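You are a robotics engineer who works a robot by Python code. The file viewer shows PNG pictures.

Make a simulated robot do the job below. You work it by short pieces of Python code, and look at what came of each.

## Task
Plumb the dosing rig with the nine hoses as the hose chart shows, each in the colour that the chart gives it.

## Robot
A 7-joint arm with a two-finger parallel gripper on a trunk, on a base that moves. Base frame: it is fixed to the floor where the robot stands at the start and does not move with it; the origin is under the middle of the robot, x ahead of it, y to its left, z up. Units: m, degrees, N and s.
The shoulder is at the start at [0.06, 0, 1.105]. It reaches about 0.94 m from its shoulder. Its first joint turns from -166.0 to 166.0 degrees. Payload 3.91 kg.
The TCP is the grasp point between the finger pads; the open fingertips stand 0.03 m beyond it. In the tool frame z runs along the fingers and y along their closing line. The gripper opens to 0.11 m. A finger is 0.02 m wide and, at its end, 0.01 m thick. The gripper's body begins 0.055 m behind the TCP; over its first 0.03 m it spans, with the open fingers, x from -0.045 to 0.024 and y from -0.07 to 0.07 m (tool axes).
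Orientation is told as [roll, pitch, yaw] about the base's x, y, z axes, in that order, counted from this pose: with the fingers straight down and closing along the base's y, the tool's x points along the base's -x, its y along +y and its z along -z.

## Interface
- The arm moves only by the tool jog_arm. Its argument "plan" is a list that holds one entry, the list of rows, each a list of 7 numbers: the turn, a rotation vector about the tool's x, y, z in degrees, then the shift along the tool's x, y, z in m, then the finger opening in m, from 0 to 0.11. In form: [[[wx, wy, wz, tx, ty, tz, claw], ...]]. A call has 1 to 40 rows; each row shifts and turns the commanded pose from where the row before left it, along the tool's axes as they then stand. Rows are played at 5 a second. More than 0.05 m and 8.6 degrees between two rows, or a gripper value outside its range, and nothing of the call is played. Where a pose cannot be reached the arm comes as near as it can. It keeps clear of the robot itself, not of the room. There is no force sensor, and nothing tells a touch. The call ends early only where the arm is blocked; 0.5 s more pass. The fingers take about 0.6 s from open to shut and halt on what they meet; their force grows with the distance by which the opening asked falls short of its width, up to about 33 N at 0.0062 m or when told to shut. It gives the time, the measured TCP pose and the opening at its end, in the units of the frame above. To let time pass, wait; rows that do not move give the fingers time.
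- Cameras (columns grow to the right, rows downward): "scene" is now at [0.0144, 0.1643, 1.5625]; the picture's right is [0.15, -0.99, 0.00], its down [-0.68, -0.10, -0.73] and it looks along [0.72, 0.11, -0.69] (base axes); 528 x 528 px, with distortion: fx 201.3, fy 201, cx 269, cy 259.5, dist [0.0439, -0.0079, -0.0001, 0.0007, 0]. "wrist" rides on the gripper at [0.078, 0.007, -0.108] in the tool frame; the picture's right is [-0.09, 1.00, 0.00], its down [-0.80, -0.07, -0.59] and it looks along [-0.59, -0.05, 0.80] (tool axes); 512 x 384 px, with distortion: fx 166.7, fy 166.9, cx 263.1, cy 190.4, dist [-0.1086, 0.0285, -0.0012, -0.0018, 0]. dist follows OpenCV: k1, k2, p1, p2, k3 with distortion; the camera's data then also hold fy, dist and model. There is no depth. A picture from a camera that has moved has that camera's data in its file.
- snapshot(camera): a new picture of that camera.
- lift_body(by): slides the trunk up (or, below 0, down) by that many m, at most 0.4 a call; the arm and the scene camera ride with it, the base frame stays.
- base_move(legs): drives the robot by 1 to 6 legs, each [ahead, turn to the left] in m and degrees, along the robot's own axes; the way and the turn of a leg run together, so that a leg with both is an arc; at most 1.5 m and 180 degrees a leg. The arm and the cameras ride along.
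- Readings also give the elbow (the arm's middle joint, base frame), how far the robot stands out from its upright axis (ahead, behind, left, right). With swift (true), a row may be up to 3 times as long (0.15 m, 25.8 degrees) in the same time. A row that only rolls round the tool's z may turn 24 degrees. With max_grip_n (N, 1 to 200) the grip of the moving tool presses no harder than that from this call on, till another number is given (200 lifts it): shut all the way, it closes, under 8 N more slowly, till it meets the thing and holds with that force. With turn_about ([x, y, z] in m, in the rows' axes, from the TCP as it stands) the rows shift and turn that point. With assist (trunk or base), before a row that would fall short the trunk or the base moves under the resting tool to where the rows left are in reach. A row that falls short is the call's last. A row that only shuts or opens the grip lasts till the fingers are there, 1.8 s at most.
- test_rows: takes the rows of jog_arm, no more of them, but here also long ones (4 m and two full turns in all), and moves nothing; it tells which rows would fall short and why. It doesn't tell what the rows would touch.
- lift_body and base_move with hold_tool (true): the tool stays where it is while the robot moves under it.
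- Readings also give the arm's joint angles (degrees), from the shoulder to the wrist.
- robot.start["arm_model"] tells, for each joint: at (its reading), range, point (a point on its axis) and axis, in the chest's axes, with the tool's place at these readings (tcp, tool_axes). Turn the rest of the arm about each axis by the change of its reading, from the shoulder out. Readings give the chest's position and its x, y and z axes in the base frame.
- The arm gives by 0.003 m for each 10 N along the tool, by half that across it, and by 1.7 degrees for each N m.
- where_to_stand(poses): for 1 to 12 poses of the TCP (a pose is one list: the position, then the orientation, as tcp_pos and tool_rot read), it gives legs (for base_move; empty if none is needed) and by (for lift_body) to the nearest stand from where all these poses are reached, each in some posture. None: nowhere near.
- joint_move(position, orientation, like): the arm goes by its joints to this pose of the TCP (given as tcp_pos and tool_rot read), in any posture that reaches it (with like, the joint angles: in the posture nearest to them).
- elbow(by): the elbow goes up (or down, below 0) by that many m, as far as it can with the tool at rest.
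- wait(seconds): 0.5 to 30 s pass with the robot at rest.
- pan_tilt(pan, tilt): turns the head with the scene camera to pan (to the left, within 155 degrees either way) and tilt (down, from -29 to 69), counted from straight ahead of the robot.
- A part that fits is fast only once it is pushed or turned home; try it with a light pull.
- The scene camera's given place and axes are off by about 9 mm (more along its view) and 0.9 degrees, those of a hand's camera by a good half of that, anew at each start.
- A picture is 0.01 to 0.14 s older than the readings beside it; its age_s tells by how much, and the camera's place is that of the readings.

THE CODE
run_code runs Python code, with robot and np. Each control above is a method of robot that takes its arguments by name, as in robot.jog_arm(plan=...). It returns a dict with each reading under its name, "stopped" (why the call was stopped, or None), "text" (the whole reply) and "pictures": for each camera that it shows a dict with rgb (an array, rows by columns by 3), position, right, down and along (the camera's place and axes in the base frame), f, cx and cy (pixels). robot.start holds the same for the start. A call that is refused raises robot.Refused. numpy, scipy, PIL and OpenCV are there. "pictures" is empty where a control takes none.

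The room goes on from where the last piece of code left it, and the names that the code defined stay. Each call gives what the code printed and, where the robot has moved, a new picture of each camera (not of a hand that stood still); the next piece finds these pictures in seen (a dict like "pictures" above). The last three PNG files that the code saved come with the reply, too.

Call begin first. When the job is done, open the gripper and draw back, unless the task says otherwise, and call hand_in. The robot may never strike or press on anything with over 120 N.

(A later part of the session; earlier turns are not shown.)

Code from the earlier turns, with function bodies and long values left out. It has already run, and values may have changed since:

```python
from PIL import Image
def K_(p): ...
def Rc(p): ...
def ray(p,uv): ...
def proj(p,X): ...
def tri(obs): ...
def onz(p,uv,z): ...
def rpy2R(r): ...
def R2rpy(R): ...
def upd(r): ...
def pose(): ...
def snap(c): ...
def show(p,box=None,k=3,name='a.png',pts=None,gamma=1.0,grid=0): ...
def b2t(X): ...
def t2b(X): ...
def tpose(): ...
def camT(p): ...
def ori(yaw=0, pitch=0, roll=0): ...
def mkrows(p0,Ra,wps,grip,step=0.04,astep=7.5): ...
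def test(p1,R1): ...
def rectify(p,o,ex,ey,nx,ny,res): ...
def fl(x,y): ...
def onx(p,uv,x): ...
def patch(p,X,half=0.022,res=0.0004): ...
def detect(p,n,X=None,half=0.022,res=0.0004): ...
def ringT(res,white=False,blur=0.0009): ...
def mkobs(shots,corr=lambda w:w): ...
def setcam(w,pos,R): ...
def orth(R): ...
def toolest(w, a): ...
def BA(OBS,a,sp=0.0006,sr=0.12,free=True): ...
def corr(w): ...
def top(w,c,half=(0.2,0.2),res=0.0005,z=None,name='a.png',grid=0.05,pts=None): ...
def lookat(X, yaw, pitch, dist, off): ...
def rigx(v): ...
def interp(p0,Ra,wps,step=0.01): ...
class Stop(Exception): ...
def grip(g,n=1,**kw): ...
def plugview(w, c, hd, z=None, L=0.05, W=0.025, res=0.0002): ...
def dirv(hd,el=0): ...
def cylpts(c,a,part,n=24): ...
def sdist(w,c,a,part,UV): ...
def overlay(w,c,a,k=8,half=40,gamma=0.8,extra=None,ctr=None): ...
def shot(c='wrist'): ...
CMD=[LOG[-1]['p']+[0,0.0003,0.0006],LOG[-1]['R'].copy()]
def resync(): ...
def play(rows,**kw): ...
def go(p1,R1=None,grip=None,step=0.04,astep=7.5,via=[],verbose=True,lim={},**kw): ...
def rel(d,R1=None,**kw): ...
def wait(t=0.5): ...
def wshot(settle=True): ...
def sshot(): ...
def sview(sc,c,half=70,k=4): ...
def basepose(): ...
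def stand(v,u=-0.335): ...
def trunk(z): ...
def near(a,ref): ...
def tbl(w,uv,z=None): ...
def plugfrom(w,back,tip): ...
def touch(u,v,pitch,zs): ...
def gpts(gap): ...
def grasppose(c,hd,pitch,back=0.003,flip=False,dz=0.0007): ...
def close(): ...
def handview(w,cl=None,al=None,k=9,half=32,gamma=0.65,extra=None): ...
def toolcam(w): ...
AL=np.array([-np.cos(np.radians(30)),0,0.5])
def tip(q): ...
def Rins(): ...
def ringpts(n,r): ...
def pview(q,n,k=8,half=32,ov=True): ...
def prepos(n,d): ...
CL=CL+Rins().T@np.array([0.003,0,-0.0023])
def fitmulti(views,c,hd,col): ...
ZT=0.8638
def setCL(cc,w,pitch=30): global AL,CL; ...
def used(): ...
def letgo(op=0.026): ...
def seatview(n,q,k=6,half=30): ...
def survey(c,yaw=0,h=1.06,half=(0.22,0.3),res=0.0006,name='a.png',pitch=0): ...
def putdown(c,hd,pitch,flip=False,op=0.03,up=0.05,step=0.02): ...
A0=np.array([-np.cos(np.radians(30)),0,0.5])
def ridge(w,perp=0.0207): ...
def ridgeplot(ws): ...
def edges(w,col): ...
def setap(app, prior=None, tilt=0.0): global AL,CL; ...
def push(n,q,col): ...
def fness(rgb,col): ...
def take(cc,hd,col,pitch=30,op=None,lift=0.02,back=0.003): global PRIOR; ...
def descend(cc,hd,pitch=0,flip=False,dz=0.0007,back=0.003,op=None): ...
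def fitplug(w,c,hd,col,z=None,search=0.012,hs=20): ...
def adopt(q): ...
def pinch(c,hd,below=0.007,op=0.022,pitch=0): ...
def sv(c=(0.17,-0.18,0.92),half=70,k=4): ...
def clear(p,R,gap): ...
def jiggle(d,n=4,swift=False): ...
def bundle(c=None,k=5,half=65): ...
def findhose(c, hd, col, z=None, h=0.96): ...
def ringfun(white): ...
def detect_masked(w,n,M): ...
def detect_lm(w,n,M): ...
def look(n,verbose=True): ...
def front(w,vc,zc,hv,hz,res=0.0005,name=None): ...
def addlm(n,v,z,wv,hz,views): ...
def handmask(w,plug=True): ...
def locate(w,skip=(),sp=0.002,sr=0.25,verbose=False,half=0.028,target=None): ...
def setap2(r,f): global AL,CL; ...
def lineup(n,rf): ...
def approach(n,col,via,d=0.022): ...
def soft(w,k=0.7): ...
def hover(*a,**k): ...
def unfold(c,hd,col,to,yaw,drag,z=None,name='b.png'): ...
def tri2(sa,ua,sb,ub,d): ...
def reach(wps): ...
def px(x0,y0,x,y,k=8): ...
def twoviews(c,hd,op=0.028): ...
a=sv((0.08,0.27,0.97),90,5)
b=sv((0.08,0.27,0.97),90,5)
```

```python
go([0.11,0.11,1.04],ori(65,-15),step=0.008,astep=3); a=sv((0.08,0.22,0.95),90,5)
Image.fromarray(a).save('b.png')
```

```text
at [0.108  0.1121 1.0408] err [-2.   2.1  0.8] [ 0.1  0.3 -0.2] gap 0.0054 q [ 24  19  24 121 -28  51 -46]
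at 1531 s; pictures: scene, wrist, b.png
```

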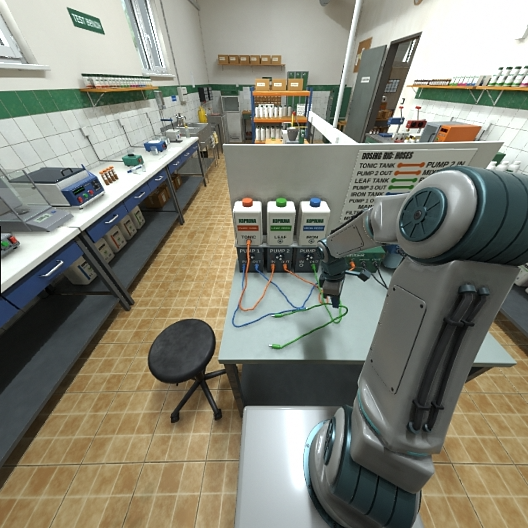

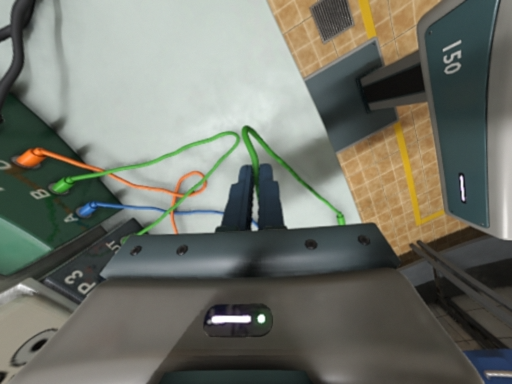

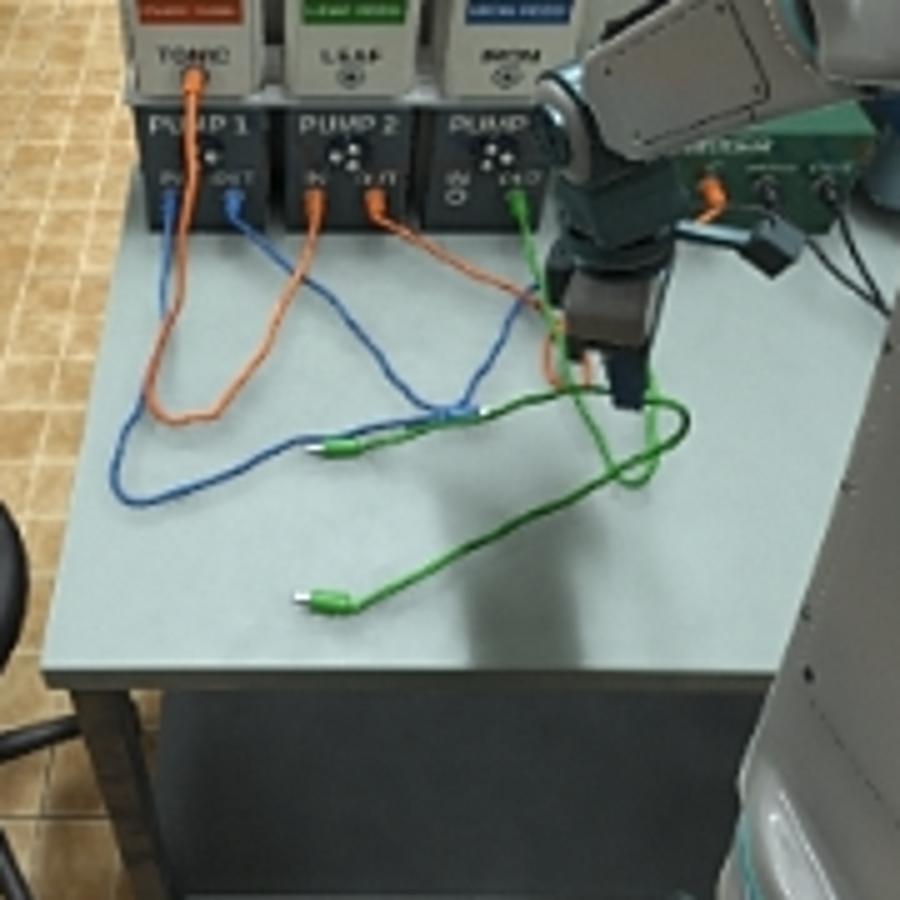

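```python
go([0.10,0.05,0.97],ori(72,-8),step=0.008,astep=3); a=sv((0.08,0.2,0.93),80,5)
go([0.092,0.025,0.915],ori(80,0),step=0.008,astep=3); b=sv((0.08,0.2,0.93),80,5)
Image.fromarray(np.hstack([a,b])).save('b.png')
```

```text
at [0.0994 0.0529 0.9714] err [-0.6  2.9  1.4] [-0.1  0.3 -0.5] gap 0.0052 q [ 33  26  22 126 -32  35 -58]
at [0.0905 0.0276 0.9166] err [-1.5  2.6  1.6] [-0.1  0.2 -0.5] gap 0.0053 q [ 44  34  24 126 -32  26 -72]
at 1537 s; pictures: scene, wrist, b.png
```

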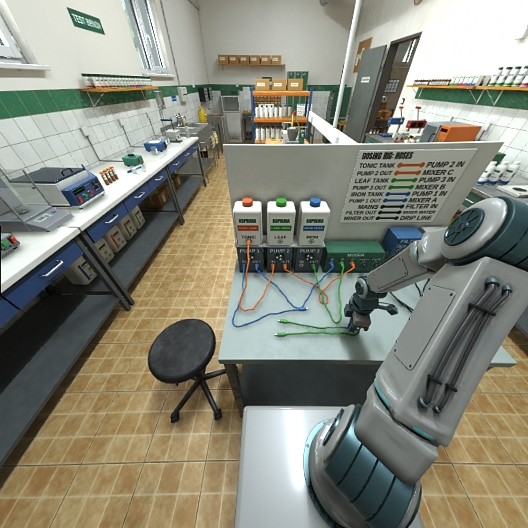

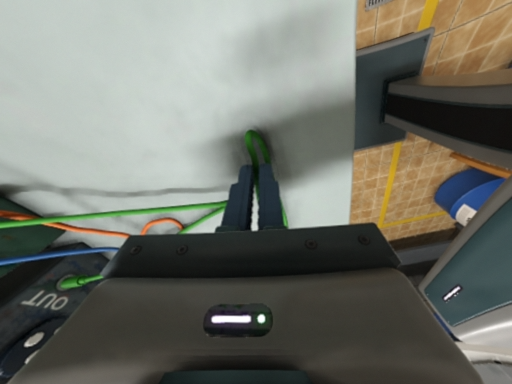

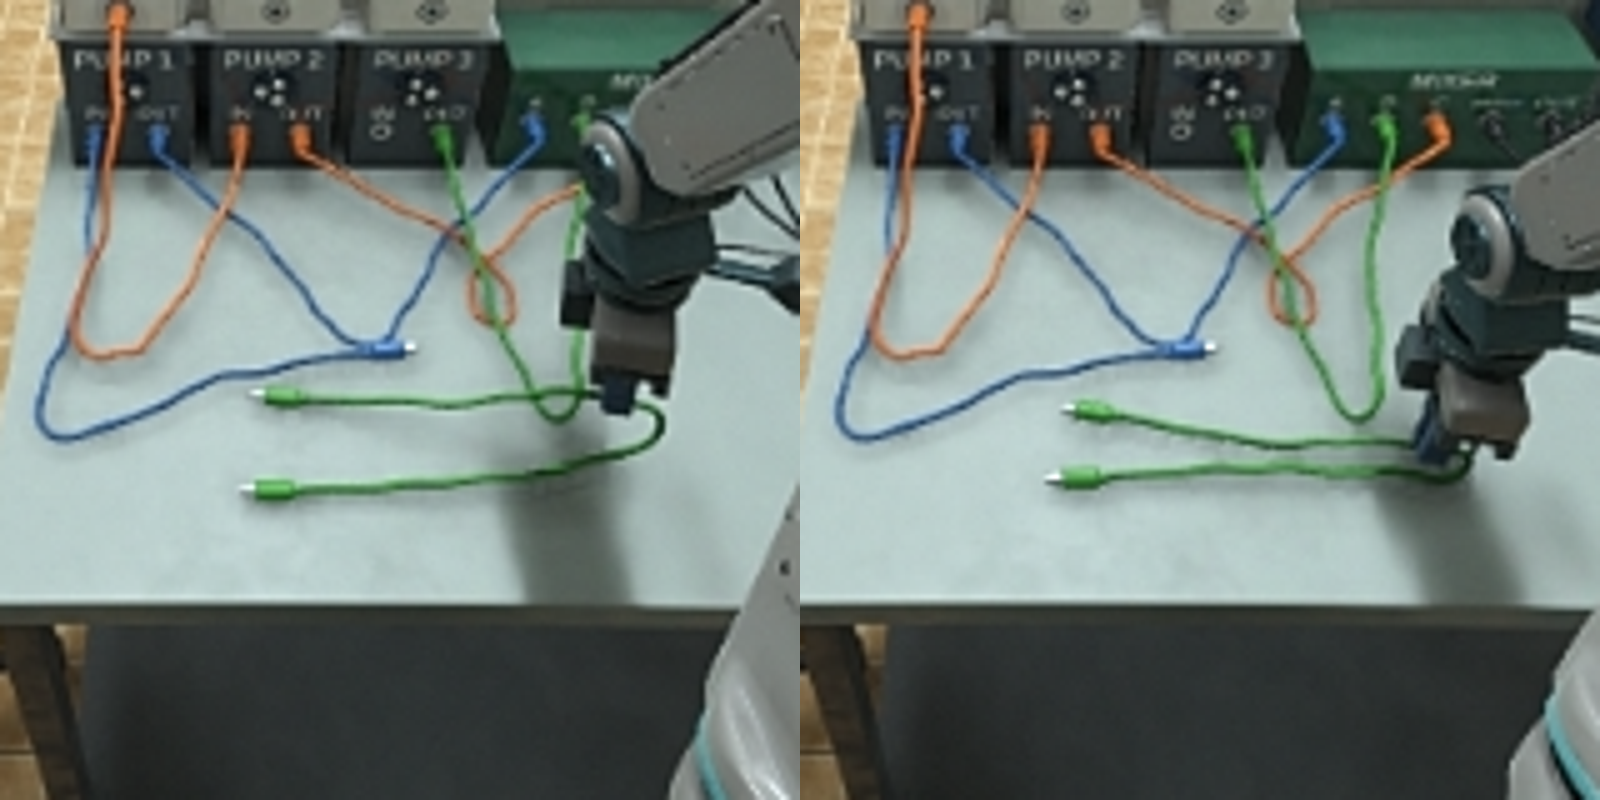

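```python
go([0.108,0.015,0.902],ori(84,0),step=0.006,astep=3); grip(0.016); rel([0,0,0.07],step=0.015,verbose=False)
w=survey((0.14,0.17),h=1.03,half=(0.16,0.26),res=0.0005)
```

```text
at [0.1065 0.0177 0.903 ] err [-1.5  2.7  1. ] [-0.1  0.3 -0.3] gap 0.0054 q [ 43  38  24 122 -34  27 -76]
gap 0.0164
at 1546 s; pictures: scene, wrist, a.png
```

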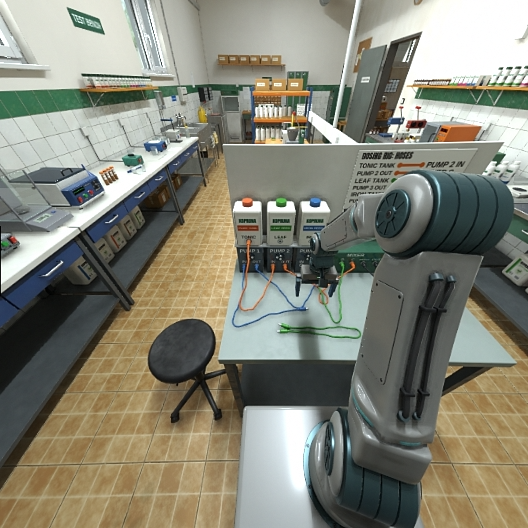

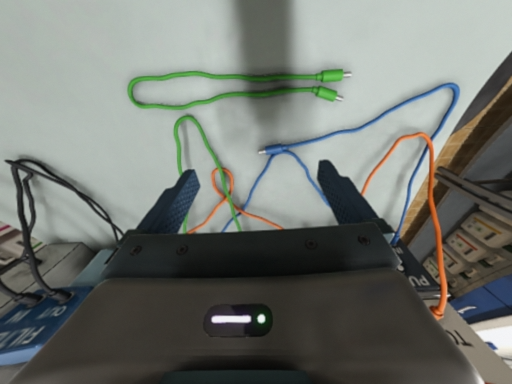

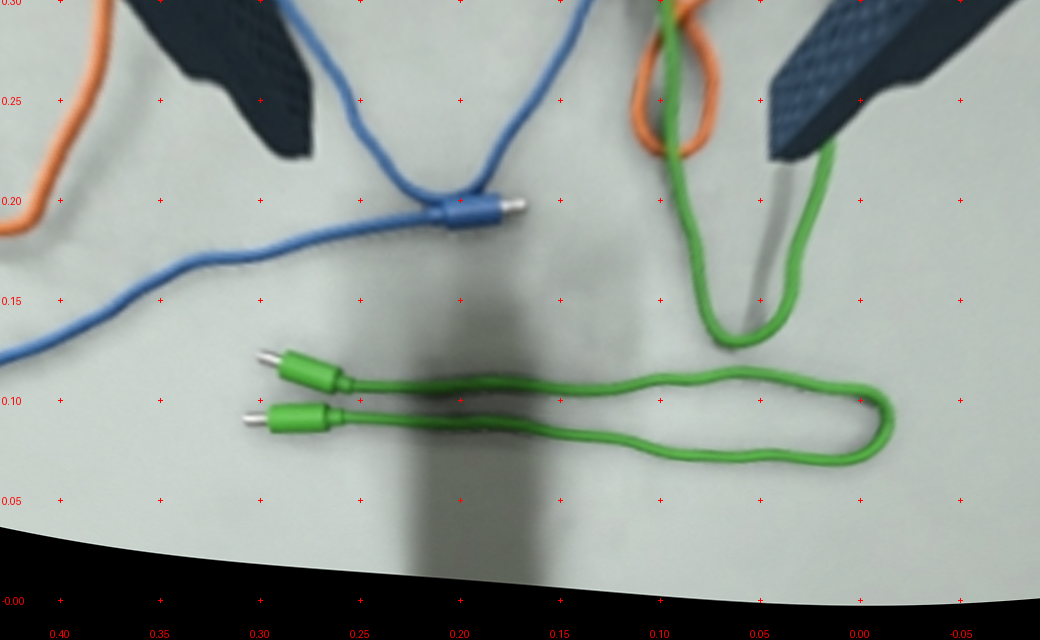

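```python
def take2(cc,hd,col,fwd=0.02,off=0.0,pitch=30,back=0.003,op=None,lift=0.02):
    global PRIOR
    lat=np.array([-dirv(hd)[1],dirv(hd)[0],0]); p_,R_=grasppose(cc+off*lat,hd,pitch,dz=0.001,back=back); f=fwd*dirv(hd)
    go(p_+f,R_,via=[(p_+f+[0,0,0.025],R_)],step=0.012,grip=op,lim=dict(ft=-0.002),verbose=False); wa=wshot()
    go(p_,step=0.005,lim=dict(ft=-0.002),verbose=False); go(p_-[0,0,0.0022],step=0.005,lim=dict(ft=-0.002)); w0=wshot(); print('touch lag',round((w0['p'][2]-CMD[0][2])*1e3,1)); close()
    PRIOR=((cc-w0['p'])@w0['R'])@A0*1e3
    rel([0,0,lift],verbose=False,step=0.015); w2=wshot(); r,f=edges(w2,col); print('ring,front',r,f,'prior',round(PRIOR,1)); setap(r+16.6,PRIOR)
    Image.fromarray(np.hstack([handview(wa,k=5),handview(w0,CL,AL,k=5),handview(w2,CL,AL,k=5),handview(w2,k=5)])).save('b.png'); return w2
w,cc,hd=hover([0.114,0.275],72,'g',pitch=30,h=0.04,op=0.022,search=0.006,hs=10,via=[(np.array([0.11,0.26,0.99]),ori(72,30))])
```

```text
at [0.1096 0.2639 0.9343] err [0.3 3.5 2.2] [-0.   0.2 -0.3] gap 0.0216 q [ 45  42  49 134 -10   9 -68]
plug [0.1123 0.2747 0.8708] 70.6 q 0.81
at 1550 s; pictures: scene, wrist, a.png
```

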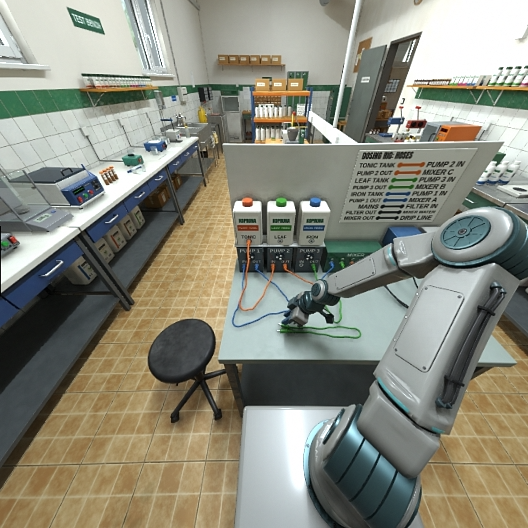

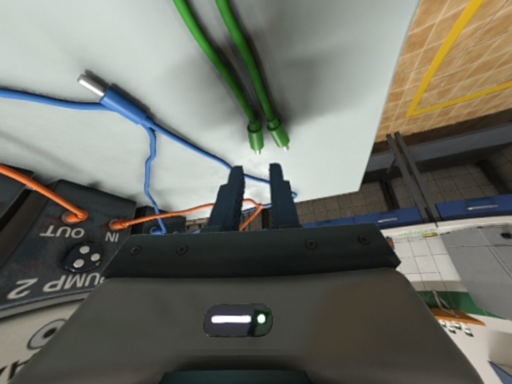

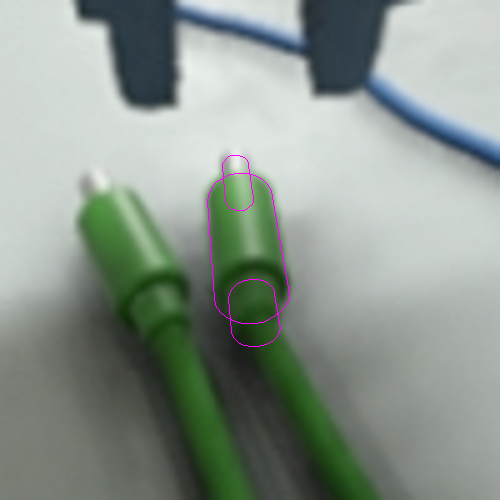

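```python
w2=take2(cc,hd,'g',fwd=0.022,off=-0.0015)
```

```text
at [0.1091 0.2599 0.891 ] err [0.5 0.3 0.8] [ 0.1  0.2 -0.1] gap 0.0215 q [ 41  48  43 133 -12   3 -68]
touch lag 0.7
gap 0.0137
ring,front 0.2500000000000141 31.000000000000043 prior 14.9
along 16.0 perp 20.3
at 1556 s; pictures: scene, wrist, b.png
```

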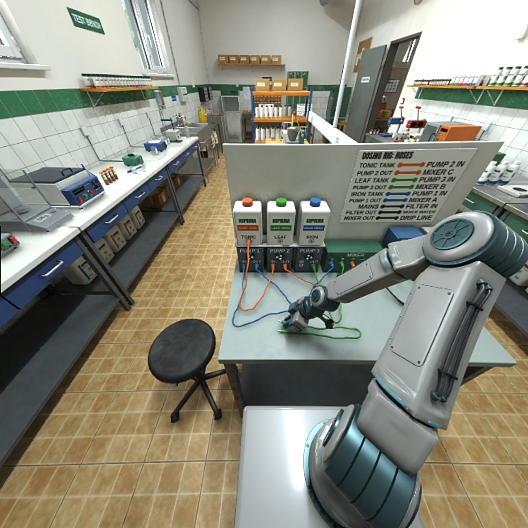

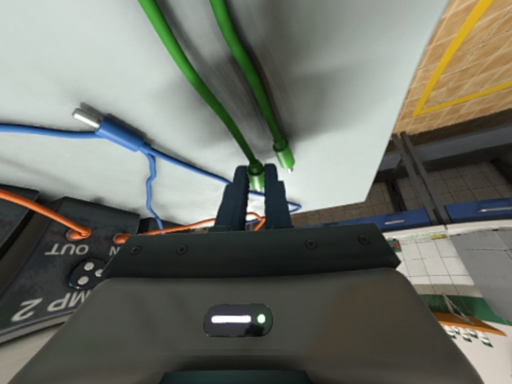

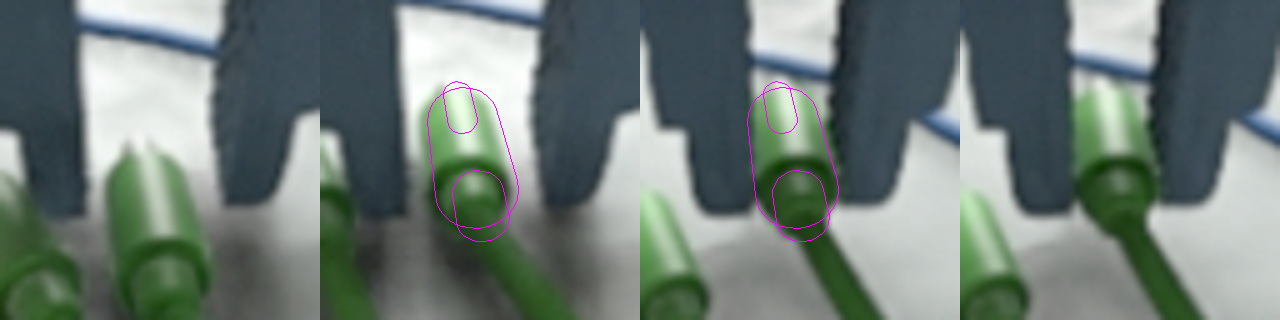

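```python
rf=approach('P3in','g',[(np.array([0.12,0.26,0.96]),ori(68,30)),(np.array([0.22,0.23,0.985]),ori(40,30)),(np.array([0.30,0.19,0.985]),ori(12,30))])
```

```text
at [0.3525 0.178  0.9377] err [-0.   0.6 -1.1] [ 0.1 -0.1 -0.3] gap 0.0136 q [ -1  44  -2 100  15   6 -14]
tip-port [-21.7  -1.4  -0.6] lag [ 0.3 -1.  -0.7] rot [ 0.  -0.1 -0.4] read [-0.   0.4 -1. ] ['P3in', 'WATER', 'lC', 'p1OUT', 'p2IN', 'p2OUT', 'P_1'] gap 0.0136
ring,front (np.float64(-0.7499999999999868), np.float64(31.250000000000043))
at 1561 s; pictures: scene, wrist, a.png, c.png
```

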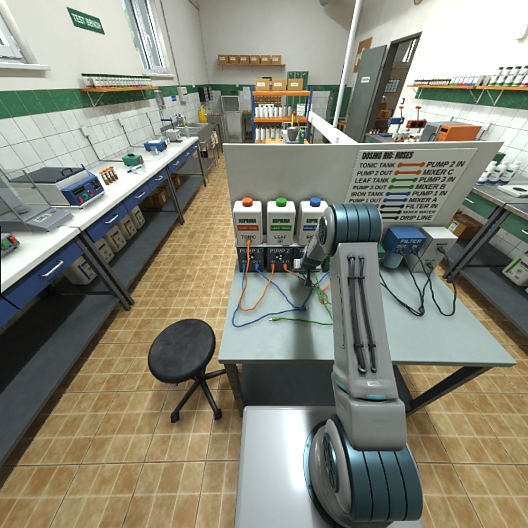

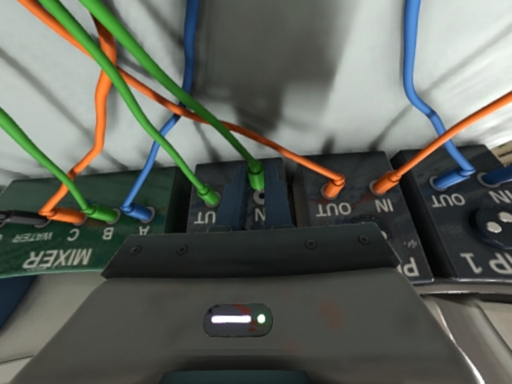

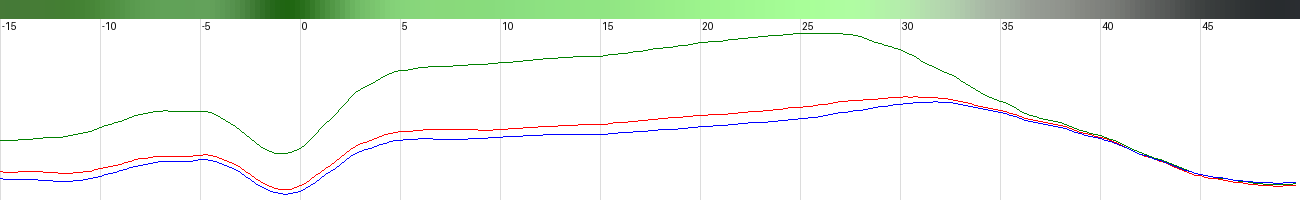

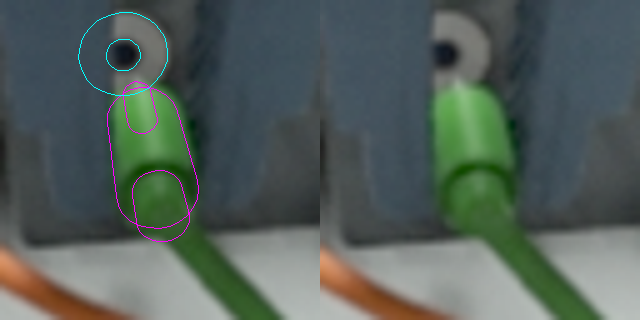

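```python
q=lineup('P3in',rf)
if max(abs(q['e'][1:]))<0.8 and len(q['ob'])>=2:
    ok,q=push('P3in',q,'g'); print(ok)
```

```text
along 15.5 perp 20.6 nose-down 0.0
tip-port [-22.1  -1.5  -0.9] lag [-0.1 -1.1 -1. ] rot [ 0.  -0.1 -0.4] read [-0.5  0.2 -1.1] ['P3in', 'WATER', 'lC', 'p1OUT', 'p2IN', 'p2OUT', 'P_1'] gap 0.0136
tip-port [-5.5 -0.7 -0.5] lag [-0.5 -0.7 -0.5] rot [ 0.  -0.1 -0.4] read [-0.7 -0.1 -0.7] ['lC', 'p1OUT', 'p2IN', 'p2OUT'] gap 0.0136
tip-port [-5.5 -0.6  0.4] lag [-0.5 -1.1  0. ] rot [ 0.  -0.1 -0.4] read [-0.8 -0.2 -0.1] ['lC', 'p1OUT', 'p2IN', 'p2OUT'] gap 0.0136
tip-port [-5.4  0.5  0.2] lag [-0.4 -0.4  0.1] rot [ 0.  -0.1 -0.4] read [-1.1  0.9 -0.5] ['lC', 'p1OUT', 'p2IN', 'p2OUT'] gap 0.0136
bottomed at 13.2
depth/lag -2.4/0.0 -0.1/0.4 1.7/0.3 3.3/-0.1 4.3/-1.1 6.0/-1.3 7.3/-2.0 8.1/-3.2 8.8/-4.5 11.2/-4.0 12.5/-4.0 13.2/-4.4 13.2/-5.6 rings 5 gap 0.0136
pull test held: True (moved -0.02 lag 1.4 ) seat offset [ 1.19 -0.3  -0.79]
True
at 1581 s; pictures: scene, wrist, c.png, a.png
```

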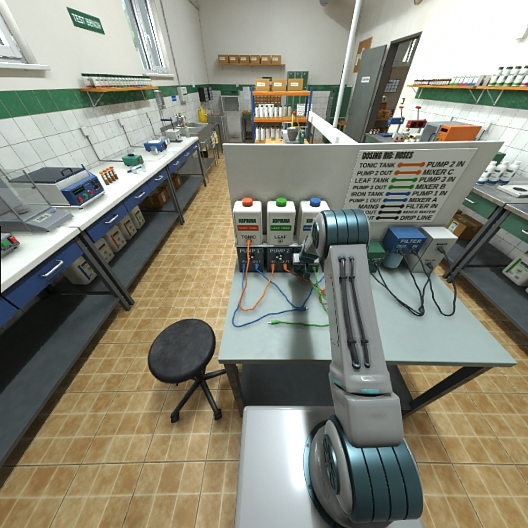

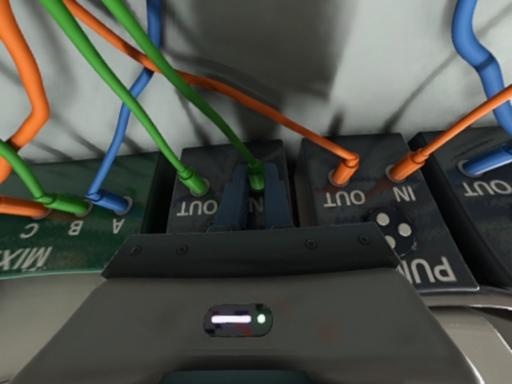

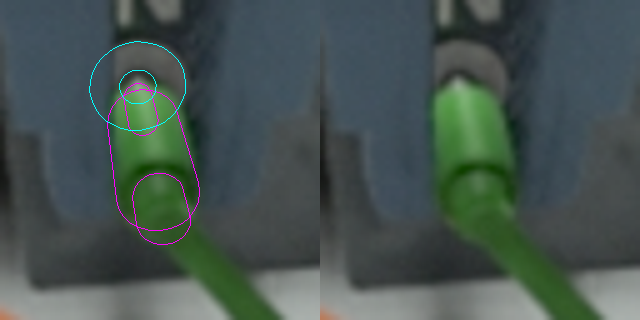

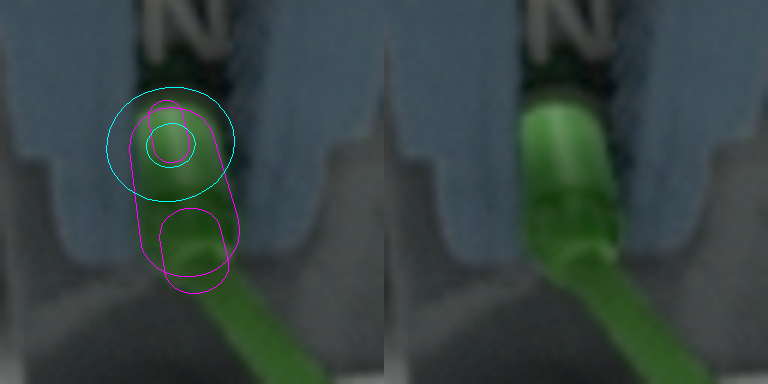

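```python
letgo()
go([0.25,0.2,1.06],ori(0,15),verbose=False)
w=survey((0.2,0.22),h=1.05,half=(0.16,0.26),res=0.0005)
```

```text
gap 0.0256
at 1589 s; pictures: scene, wrist, a.png
```

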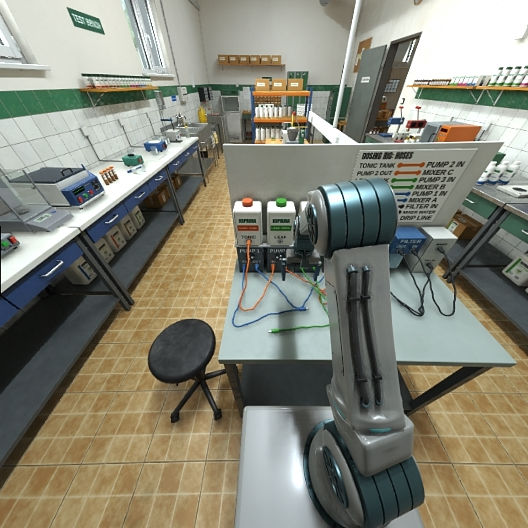

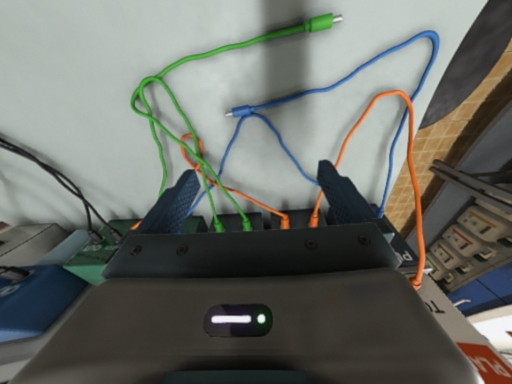

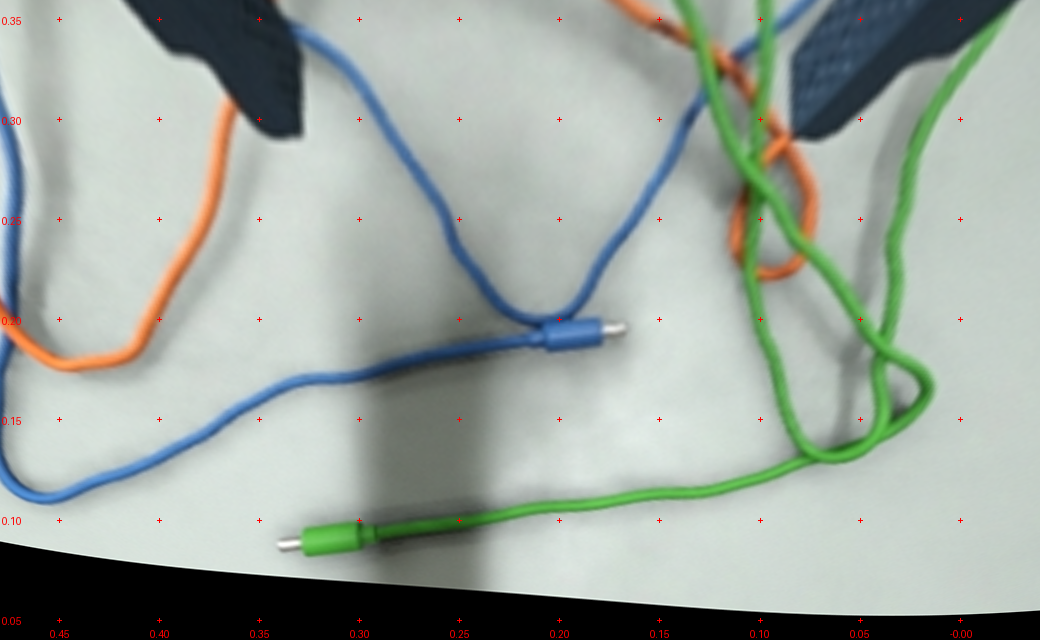

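```python
w,cc,hd=hover([0.194,0.193],-86,'b',pitch=30,h=0.04,op=0.022,search=0.006,hs=10,via=[(np.array([0.19,0.21,1.0]),ori(-86,30))])
```

```text
at [0.1916 0.2096 0.9323] err [-1.3  1.4  0.2] [-0.   0.2 -0.1] gap 0.0222 q [-51  52 -47 110  10  37  93]
plug [0.1911 0.1968 0.8708] -87.8 q 0.72
at 1593 s; pictures: scene, wrist, a.png
```

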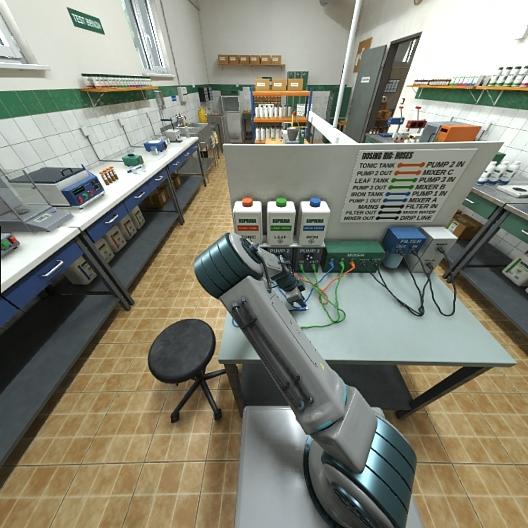

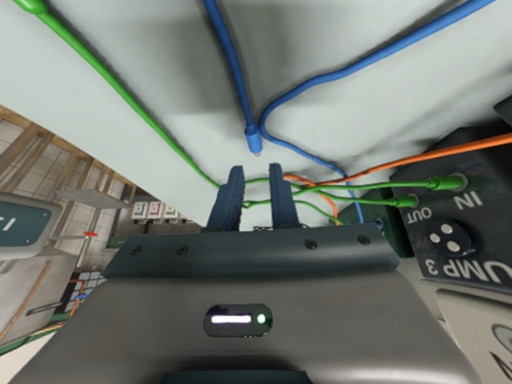

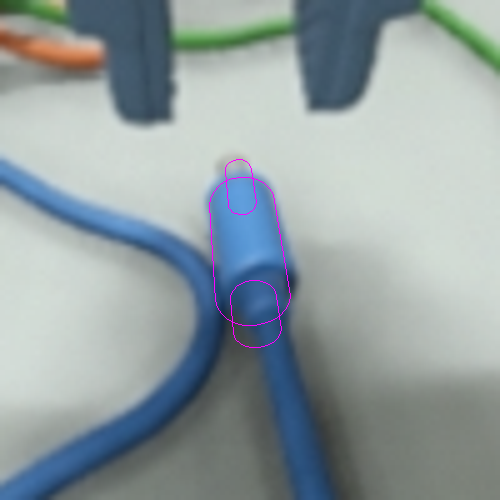

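```python
hd=-84; cc=np.array([0.191,0.196,ZT+0.007]); lat=np.array([-dirv(hd)[1],dirv(hd)[0],0])
p_,R_=grasppose(cc-0.002*lat,hd,30,dz=0.0005); f=0.032*dirv(hd)
go(p_+f,R_,via=[(p_+f+[0,0,0.025],R_)],step=0.012,lim=dict(ft=-0.002)); wa=wshot()
go(p_+0.012*dirv(hd),step=0.004,lim=dict(ft=-0.002)); wb=wshot()
go(p_,step=0.004,lim=dict(ft=-0.002)); w0=wshot()
Image.fromarray(np.hstack([handview(x,k=4,half=55) for x in (wa,wb,w0)])).save('b.png')
```

```text
at [0.1905 0.179  0.8912] err [-0.2 -0.  -0.7] [-0.1 -0.   0.1] gap 0.0222 q [-46  55 -44 112  11  29  90]
at [0.1887 0.1979 0.8903] err [ 0.  -1.1 -1.6] [-0.1 -0.  -0.1] gap 0.0217 q [-48  56 -44 111  11  30  92]
at [0.1866 0.2111 0.8918] err [-0.8  0.3 -0.1] [-0.1  0.2 -0.2] gap 0.0219 q [-50  56 -44 111  11  31  93]
at 1599 s; pictures: scene, wrist, b.png
```

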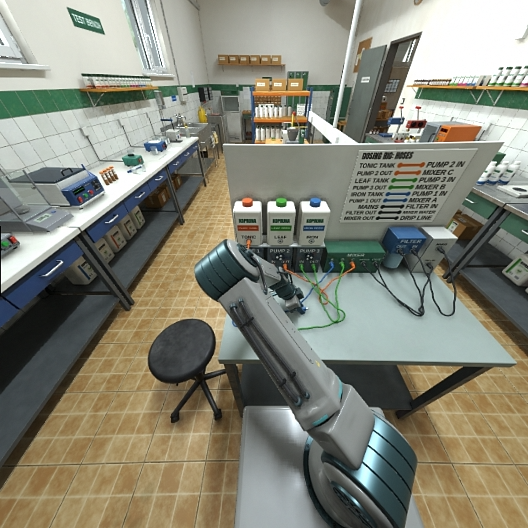

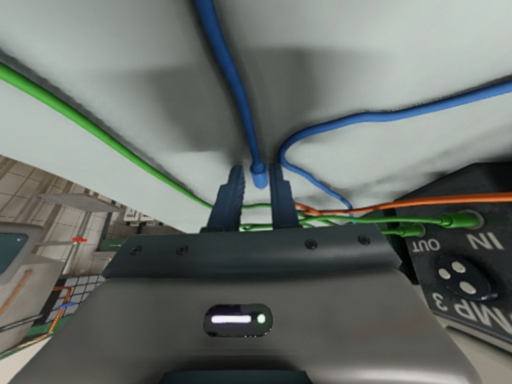

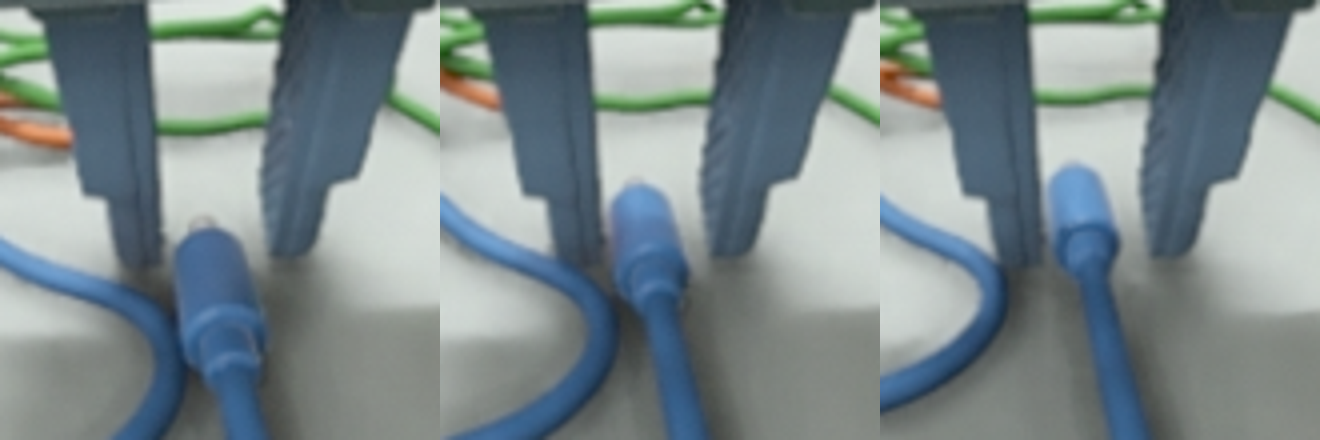

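```python
go(p_-[0,0,0.0017],step=0.005,lim=dict(ft=-0.002)); w0=wshot(); close()
PRIOR=((cc-w0['p'])@w0['R'])@A0*1e3
rel([-0.005,0,0.02],verbose=False,step=0.015); w2=wshot(); r,f=edges(w2,'b'); print('ring,front',r,f,'prior',round(PRIOR,1)); setap(r+16.6,PRIOR)
rf=approach('Iron','b',[(np.array([0.17,0.21,0.99]),ori(-80,30)),(np.array([0.23,0.18,1.07]),ori(-45,30)),(np.array([0.31,0.155,1.11]),ori(-12,30))])
```

```text
at [0.1877 0.2123 0.8909] err [0.3 1.5 0.7] [-0.2  0.1 -0.2] gap 0.0218 q [-50  56 -44 111  11  31  93]
gap 0.0134
ring,front 0.5000000000000143 32.00000000000004 prior 16.3
along 16.8 perp 20.5
at [0.3517 0.1475 1.0833] err [ 0.3  0.1 -0.6] [ 0.1  0.4 -0.4] gap 0.0134 q [ 2 30 -3 96  8 24 -9]
tip-port [-21.9  -1.5  -1.3] lag [ 0.2 -1.  -1.2] rot [ 0.1  0.2 -0.5] read [ 0.3  0.2 -0.4] ['Leaf', 'Iron', 'MIXER', 'lA', 'lB', 'lC', 'p2IN', 'p2OUT', 'p3IN', 'p3OUT', 'tLeaf', 'PU1', 'P_1', 'PU2', 'P_2'] gap 0.0134
ring,front (np.float64(1.250000000000015), np.float64(32.75000000000004))
at 1609 s; pictures: scene, wrist, a.png, c.png
```

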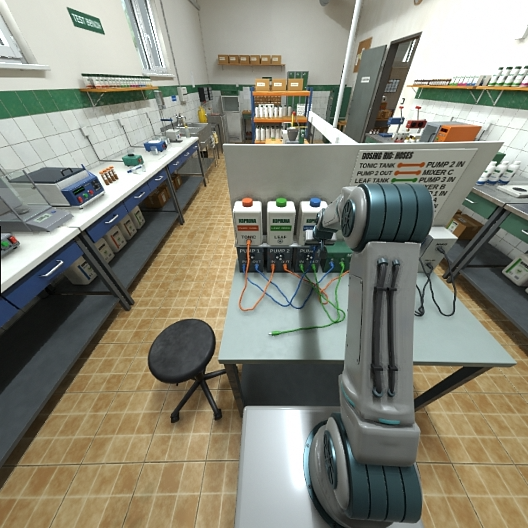

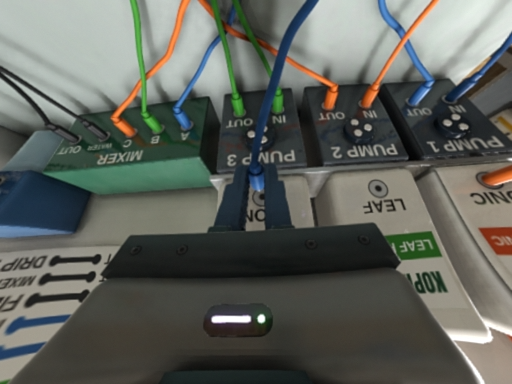

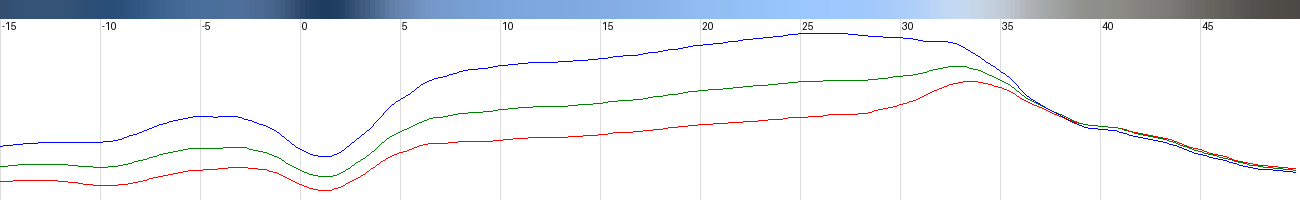

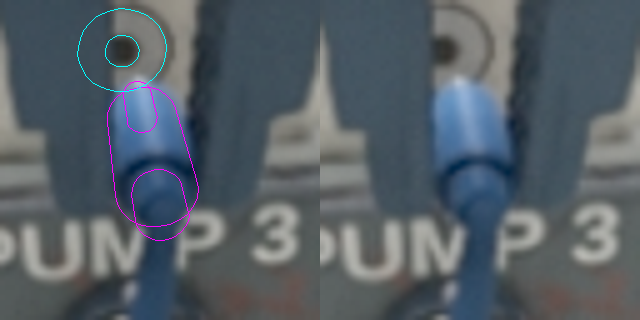

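```python
q=lineup('Iron',rf)
if max(abs(q['e'][1:]))<0.8 and len(q['ob'])>=2:
    ok,q=push('Iron',q,'b'); print(ok)
```

```text
along 17.3 perp 20.5 nose-down 0.0
tip-port [-22.2  -1.4  -1.5] lag [-0.1 -1.  -1.3] rot [ 0.1  0.2 -0.6] read [-1.1  0.4 -0.9] ['Leaf', 'Iron', 'MIXER', 'lA', 'lB', 'lC', 'p2IN', 'p2OUT', 'p3IN', 'p3OUT', 'tLeaf', 'PU1', 'P_1', 'PU2', 'P_2'] gap 0.0134
tip-port [-4.1  0.2  0.7] lag [0.9 0.3 0.8] rot [ 0.1  0.3 -0.6] read [1.5 1.  0.3] ['Leaf', 'MIXER', 'lA', 'lB', 'lC', 'p2IN', 'p2OUT', 'p3IN', 'p3OUT', 'tLeaf', 'P_1', 'PU2', 'P_2', 'PU3', 'P_3'] gap 0.0134
tip-port [-4.1  0.2  0.8] lag [0.9 0.4 1.4] rot [ 0.1  0.3 -0.6] read [1.4 1.1 0.9] ['Leaf', 'MIXER', 'lA', 'lB', 'lC', 'p2IN', 'p2OUT', 'p3IN', 'p3OUT', 'tLeaf', 'P_1', 'PU2', 'P_2', 'PU3', 'P_3'] gap 0.0134
tip-port [-4.  -0.6 -0.5] lag [ 1.  -0.3  0.7] rot [ 0.1  0.3 -0.5] read [1.1 0.  1.2] ['Leaf', 'MIXER', 'lA', 'lB', 'lC', 'p2IN', 'p2OUT', 'p3IN', 'p3OUT', 'tLeaf', 'P_1', 'PU2', 'P_2', 'PU3'] gap 0.0134
bottomed at 14.0
depth/lag -1.5/-0.5 0.7/-0.3 2.3/-0.7 3.8/-1.2 4.5/-2.5 6.8/-2.2 7.8/-3.1 8.6/-4.2 9.6/-5.2 11.8/-5.0 13.4/-4.6 14.0/-5.2 14.0/-6.4 rings 14 gap 0.0134
pull test held: True (moved -0.05 lag 1.2 ) seat offset [ 1.97  0.26 -0.83]
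True
at 1628 s; pictures: scene, wrist, c.png, a.png
```

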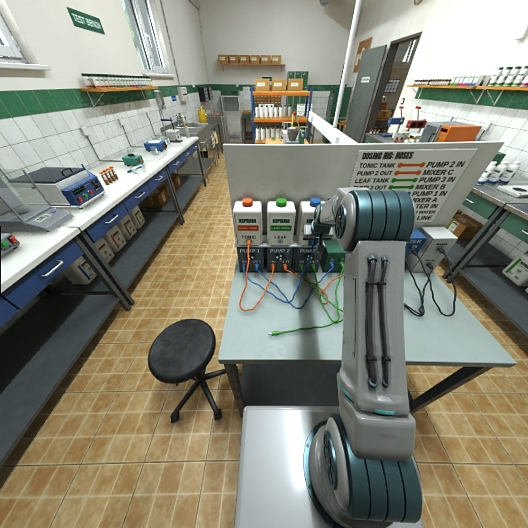

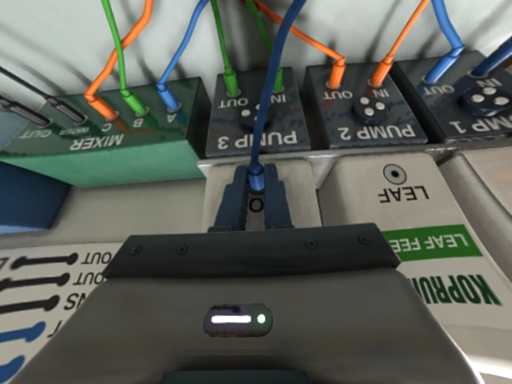

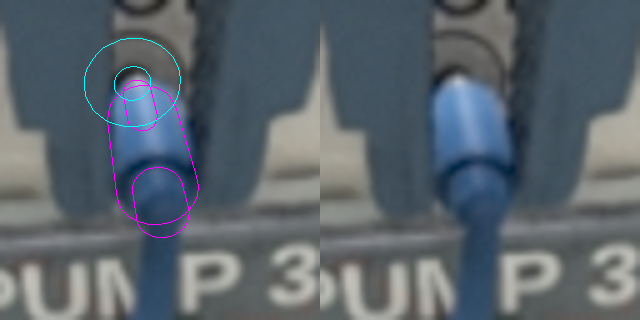

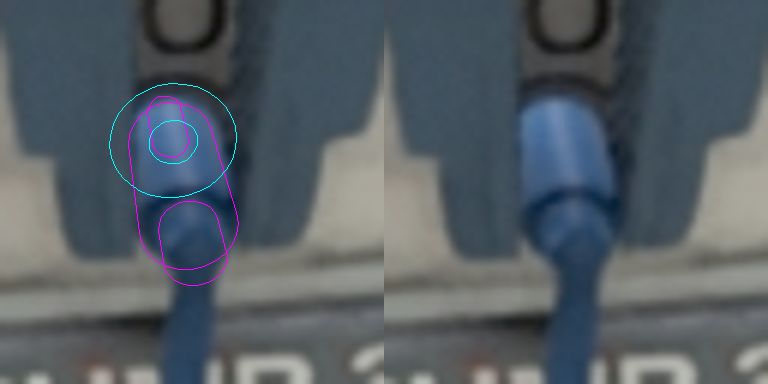

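```python
letgo()
go([0.25,0.2,1.14],ori(0,15),verbose=False)
w=survey((0.16,0.22),h=1.07,half=(0.18,0.28),res=0.00055)
```

```text
gap 0.025
at 1633 s; pictures: scene, wrist, a.png
```

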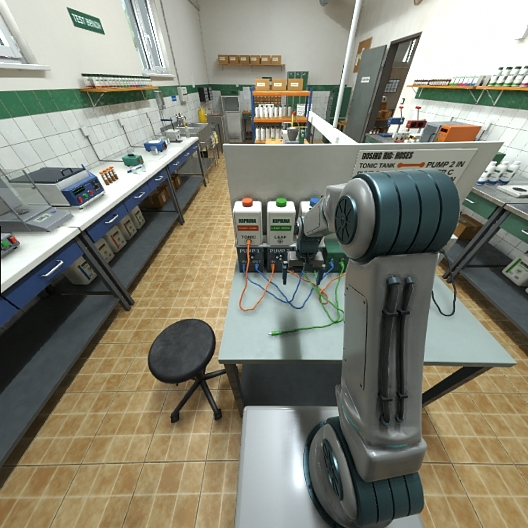

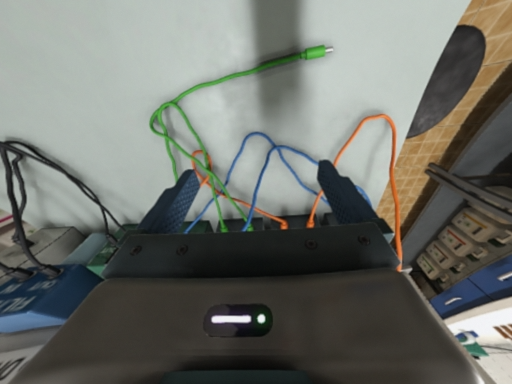

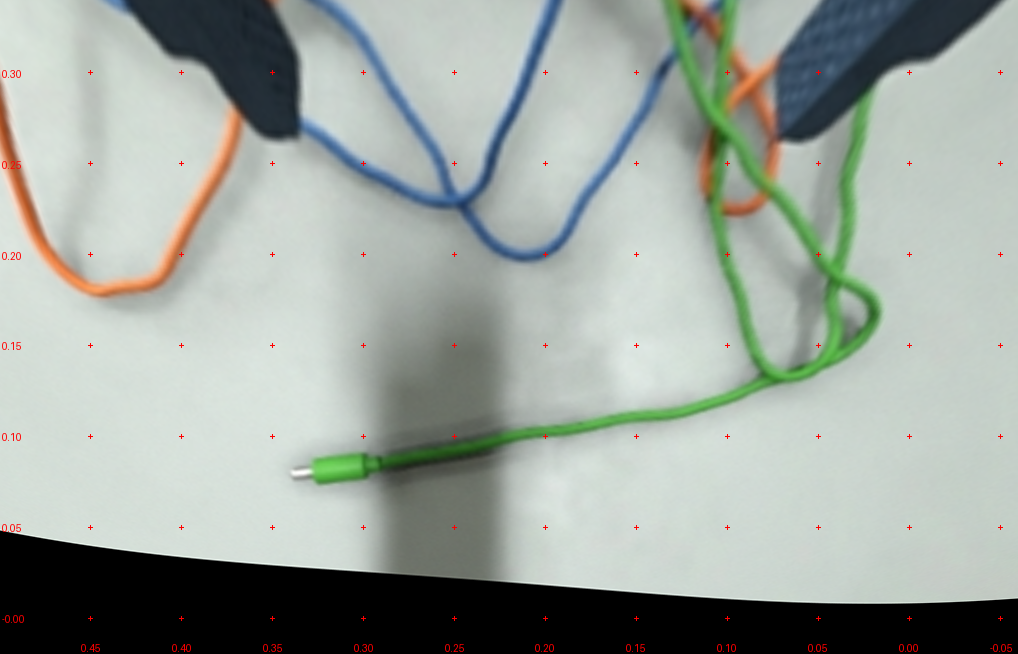

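```python
w,cc,hd=hover([0.083,0.312],97,'g',pitch=30,h=0.04,op=0.028,via=[(np.array([0.08,0.29,1.03]),ori(97,30))])
```

```text
at [0.0849 0.2985 0.9339] err [0.1 1.6 1.8] [ 0.2  0.4 -0.2] gap 0.0277 q [  23   35   29  130   35   25 -127]
plug [0.0808 0.3116 0.8708] 96.9 q 0.8
at 1637 s; pictures: scene, wrist, a.png
```

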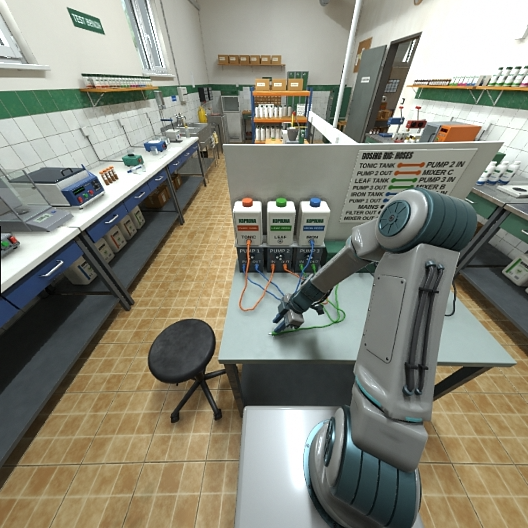

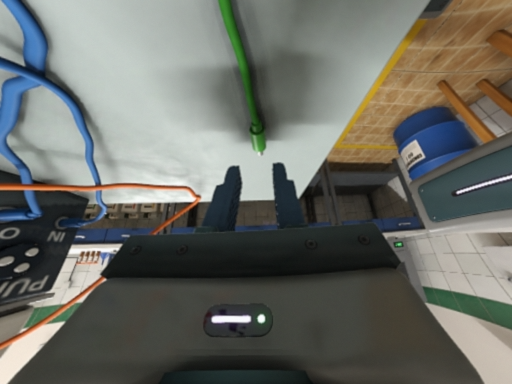

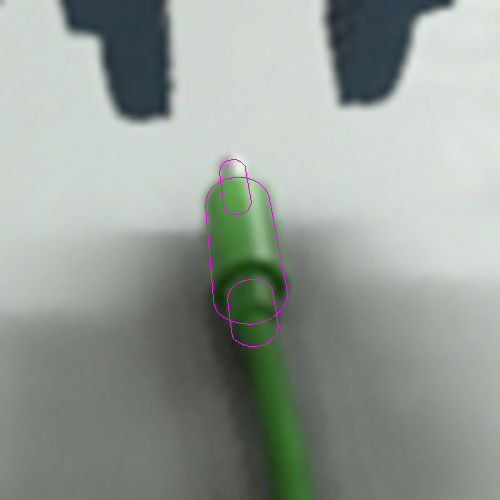

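```python
w2=take(cc,hd,'g')
go([-0.01,0.24,0.93],ori(118,30),step=0.012,astep=4); wa=wshot()
go([0.02,0.23,1.09],ori(112,30),step=0.012,astep=4); wait(1); wb=wshot()
Image.fromarray(np.hstack([wa['rgb'],wb['rgb']])).resize((1536,576),Image.BICUBIC).save('a.png')
```

```text
at [0.0824 0.2992 0.8908] err [-0.1  1.6  0.6] [ 0.3  0.3 -0.3] gap 0.0282 q [  24   43   30  130   34   19 -130]
touch lag 0.6
gap 0.0134
ring,front 1.3877787807814457e-14 29.00000000000004 prior 12.6
along 15.1 perp 20.0
at [-0.0114  0.2406  0.9317] err [-1.4  0.6  1.7] [0.1 0.3 0. ] gap 0.0134 q [  31   32   28  140   22   30 -143]
at [0.0212 0.2304 1.0917] err [1.2 0.4 1.7] [ 0.1  0.4 -0.1] gap 0.0134 q [  37    7   30  132   26   60 -134]
at 1648 s; pictures: scene, wrist, b.png, a.png
```

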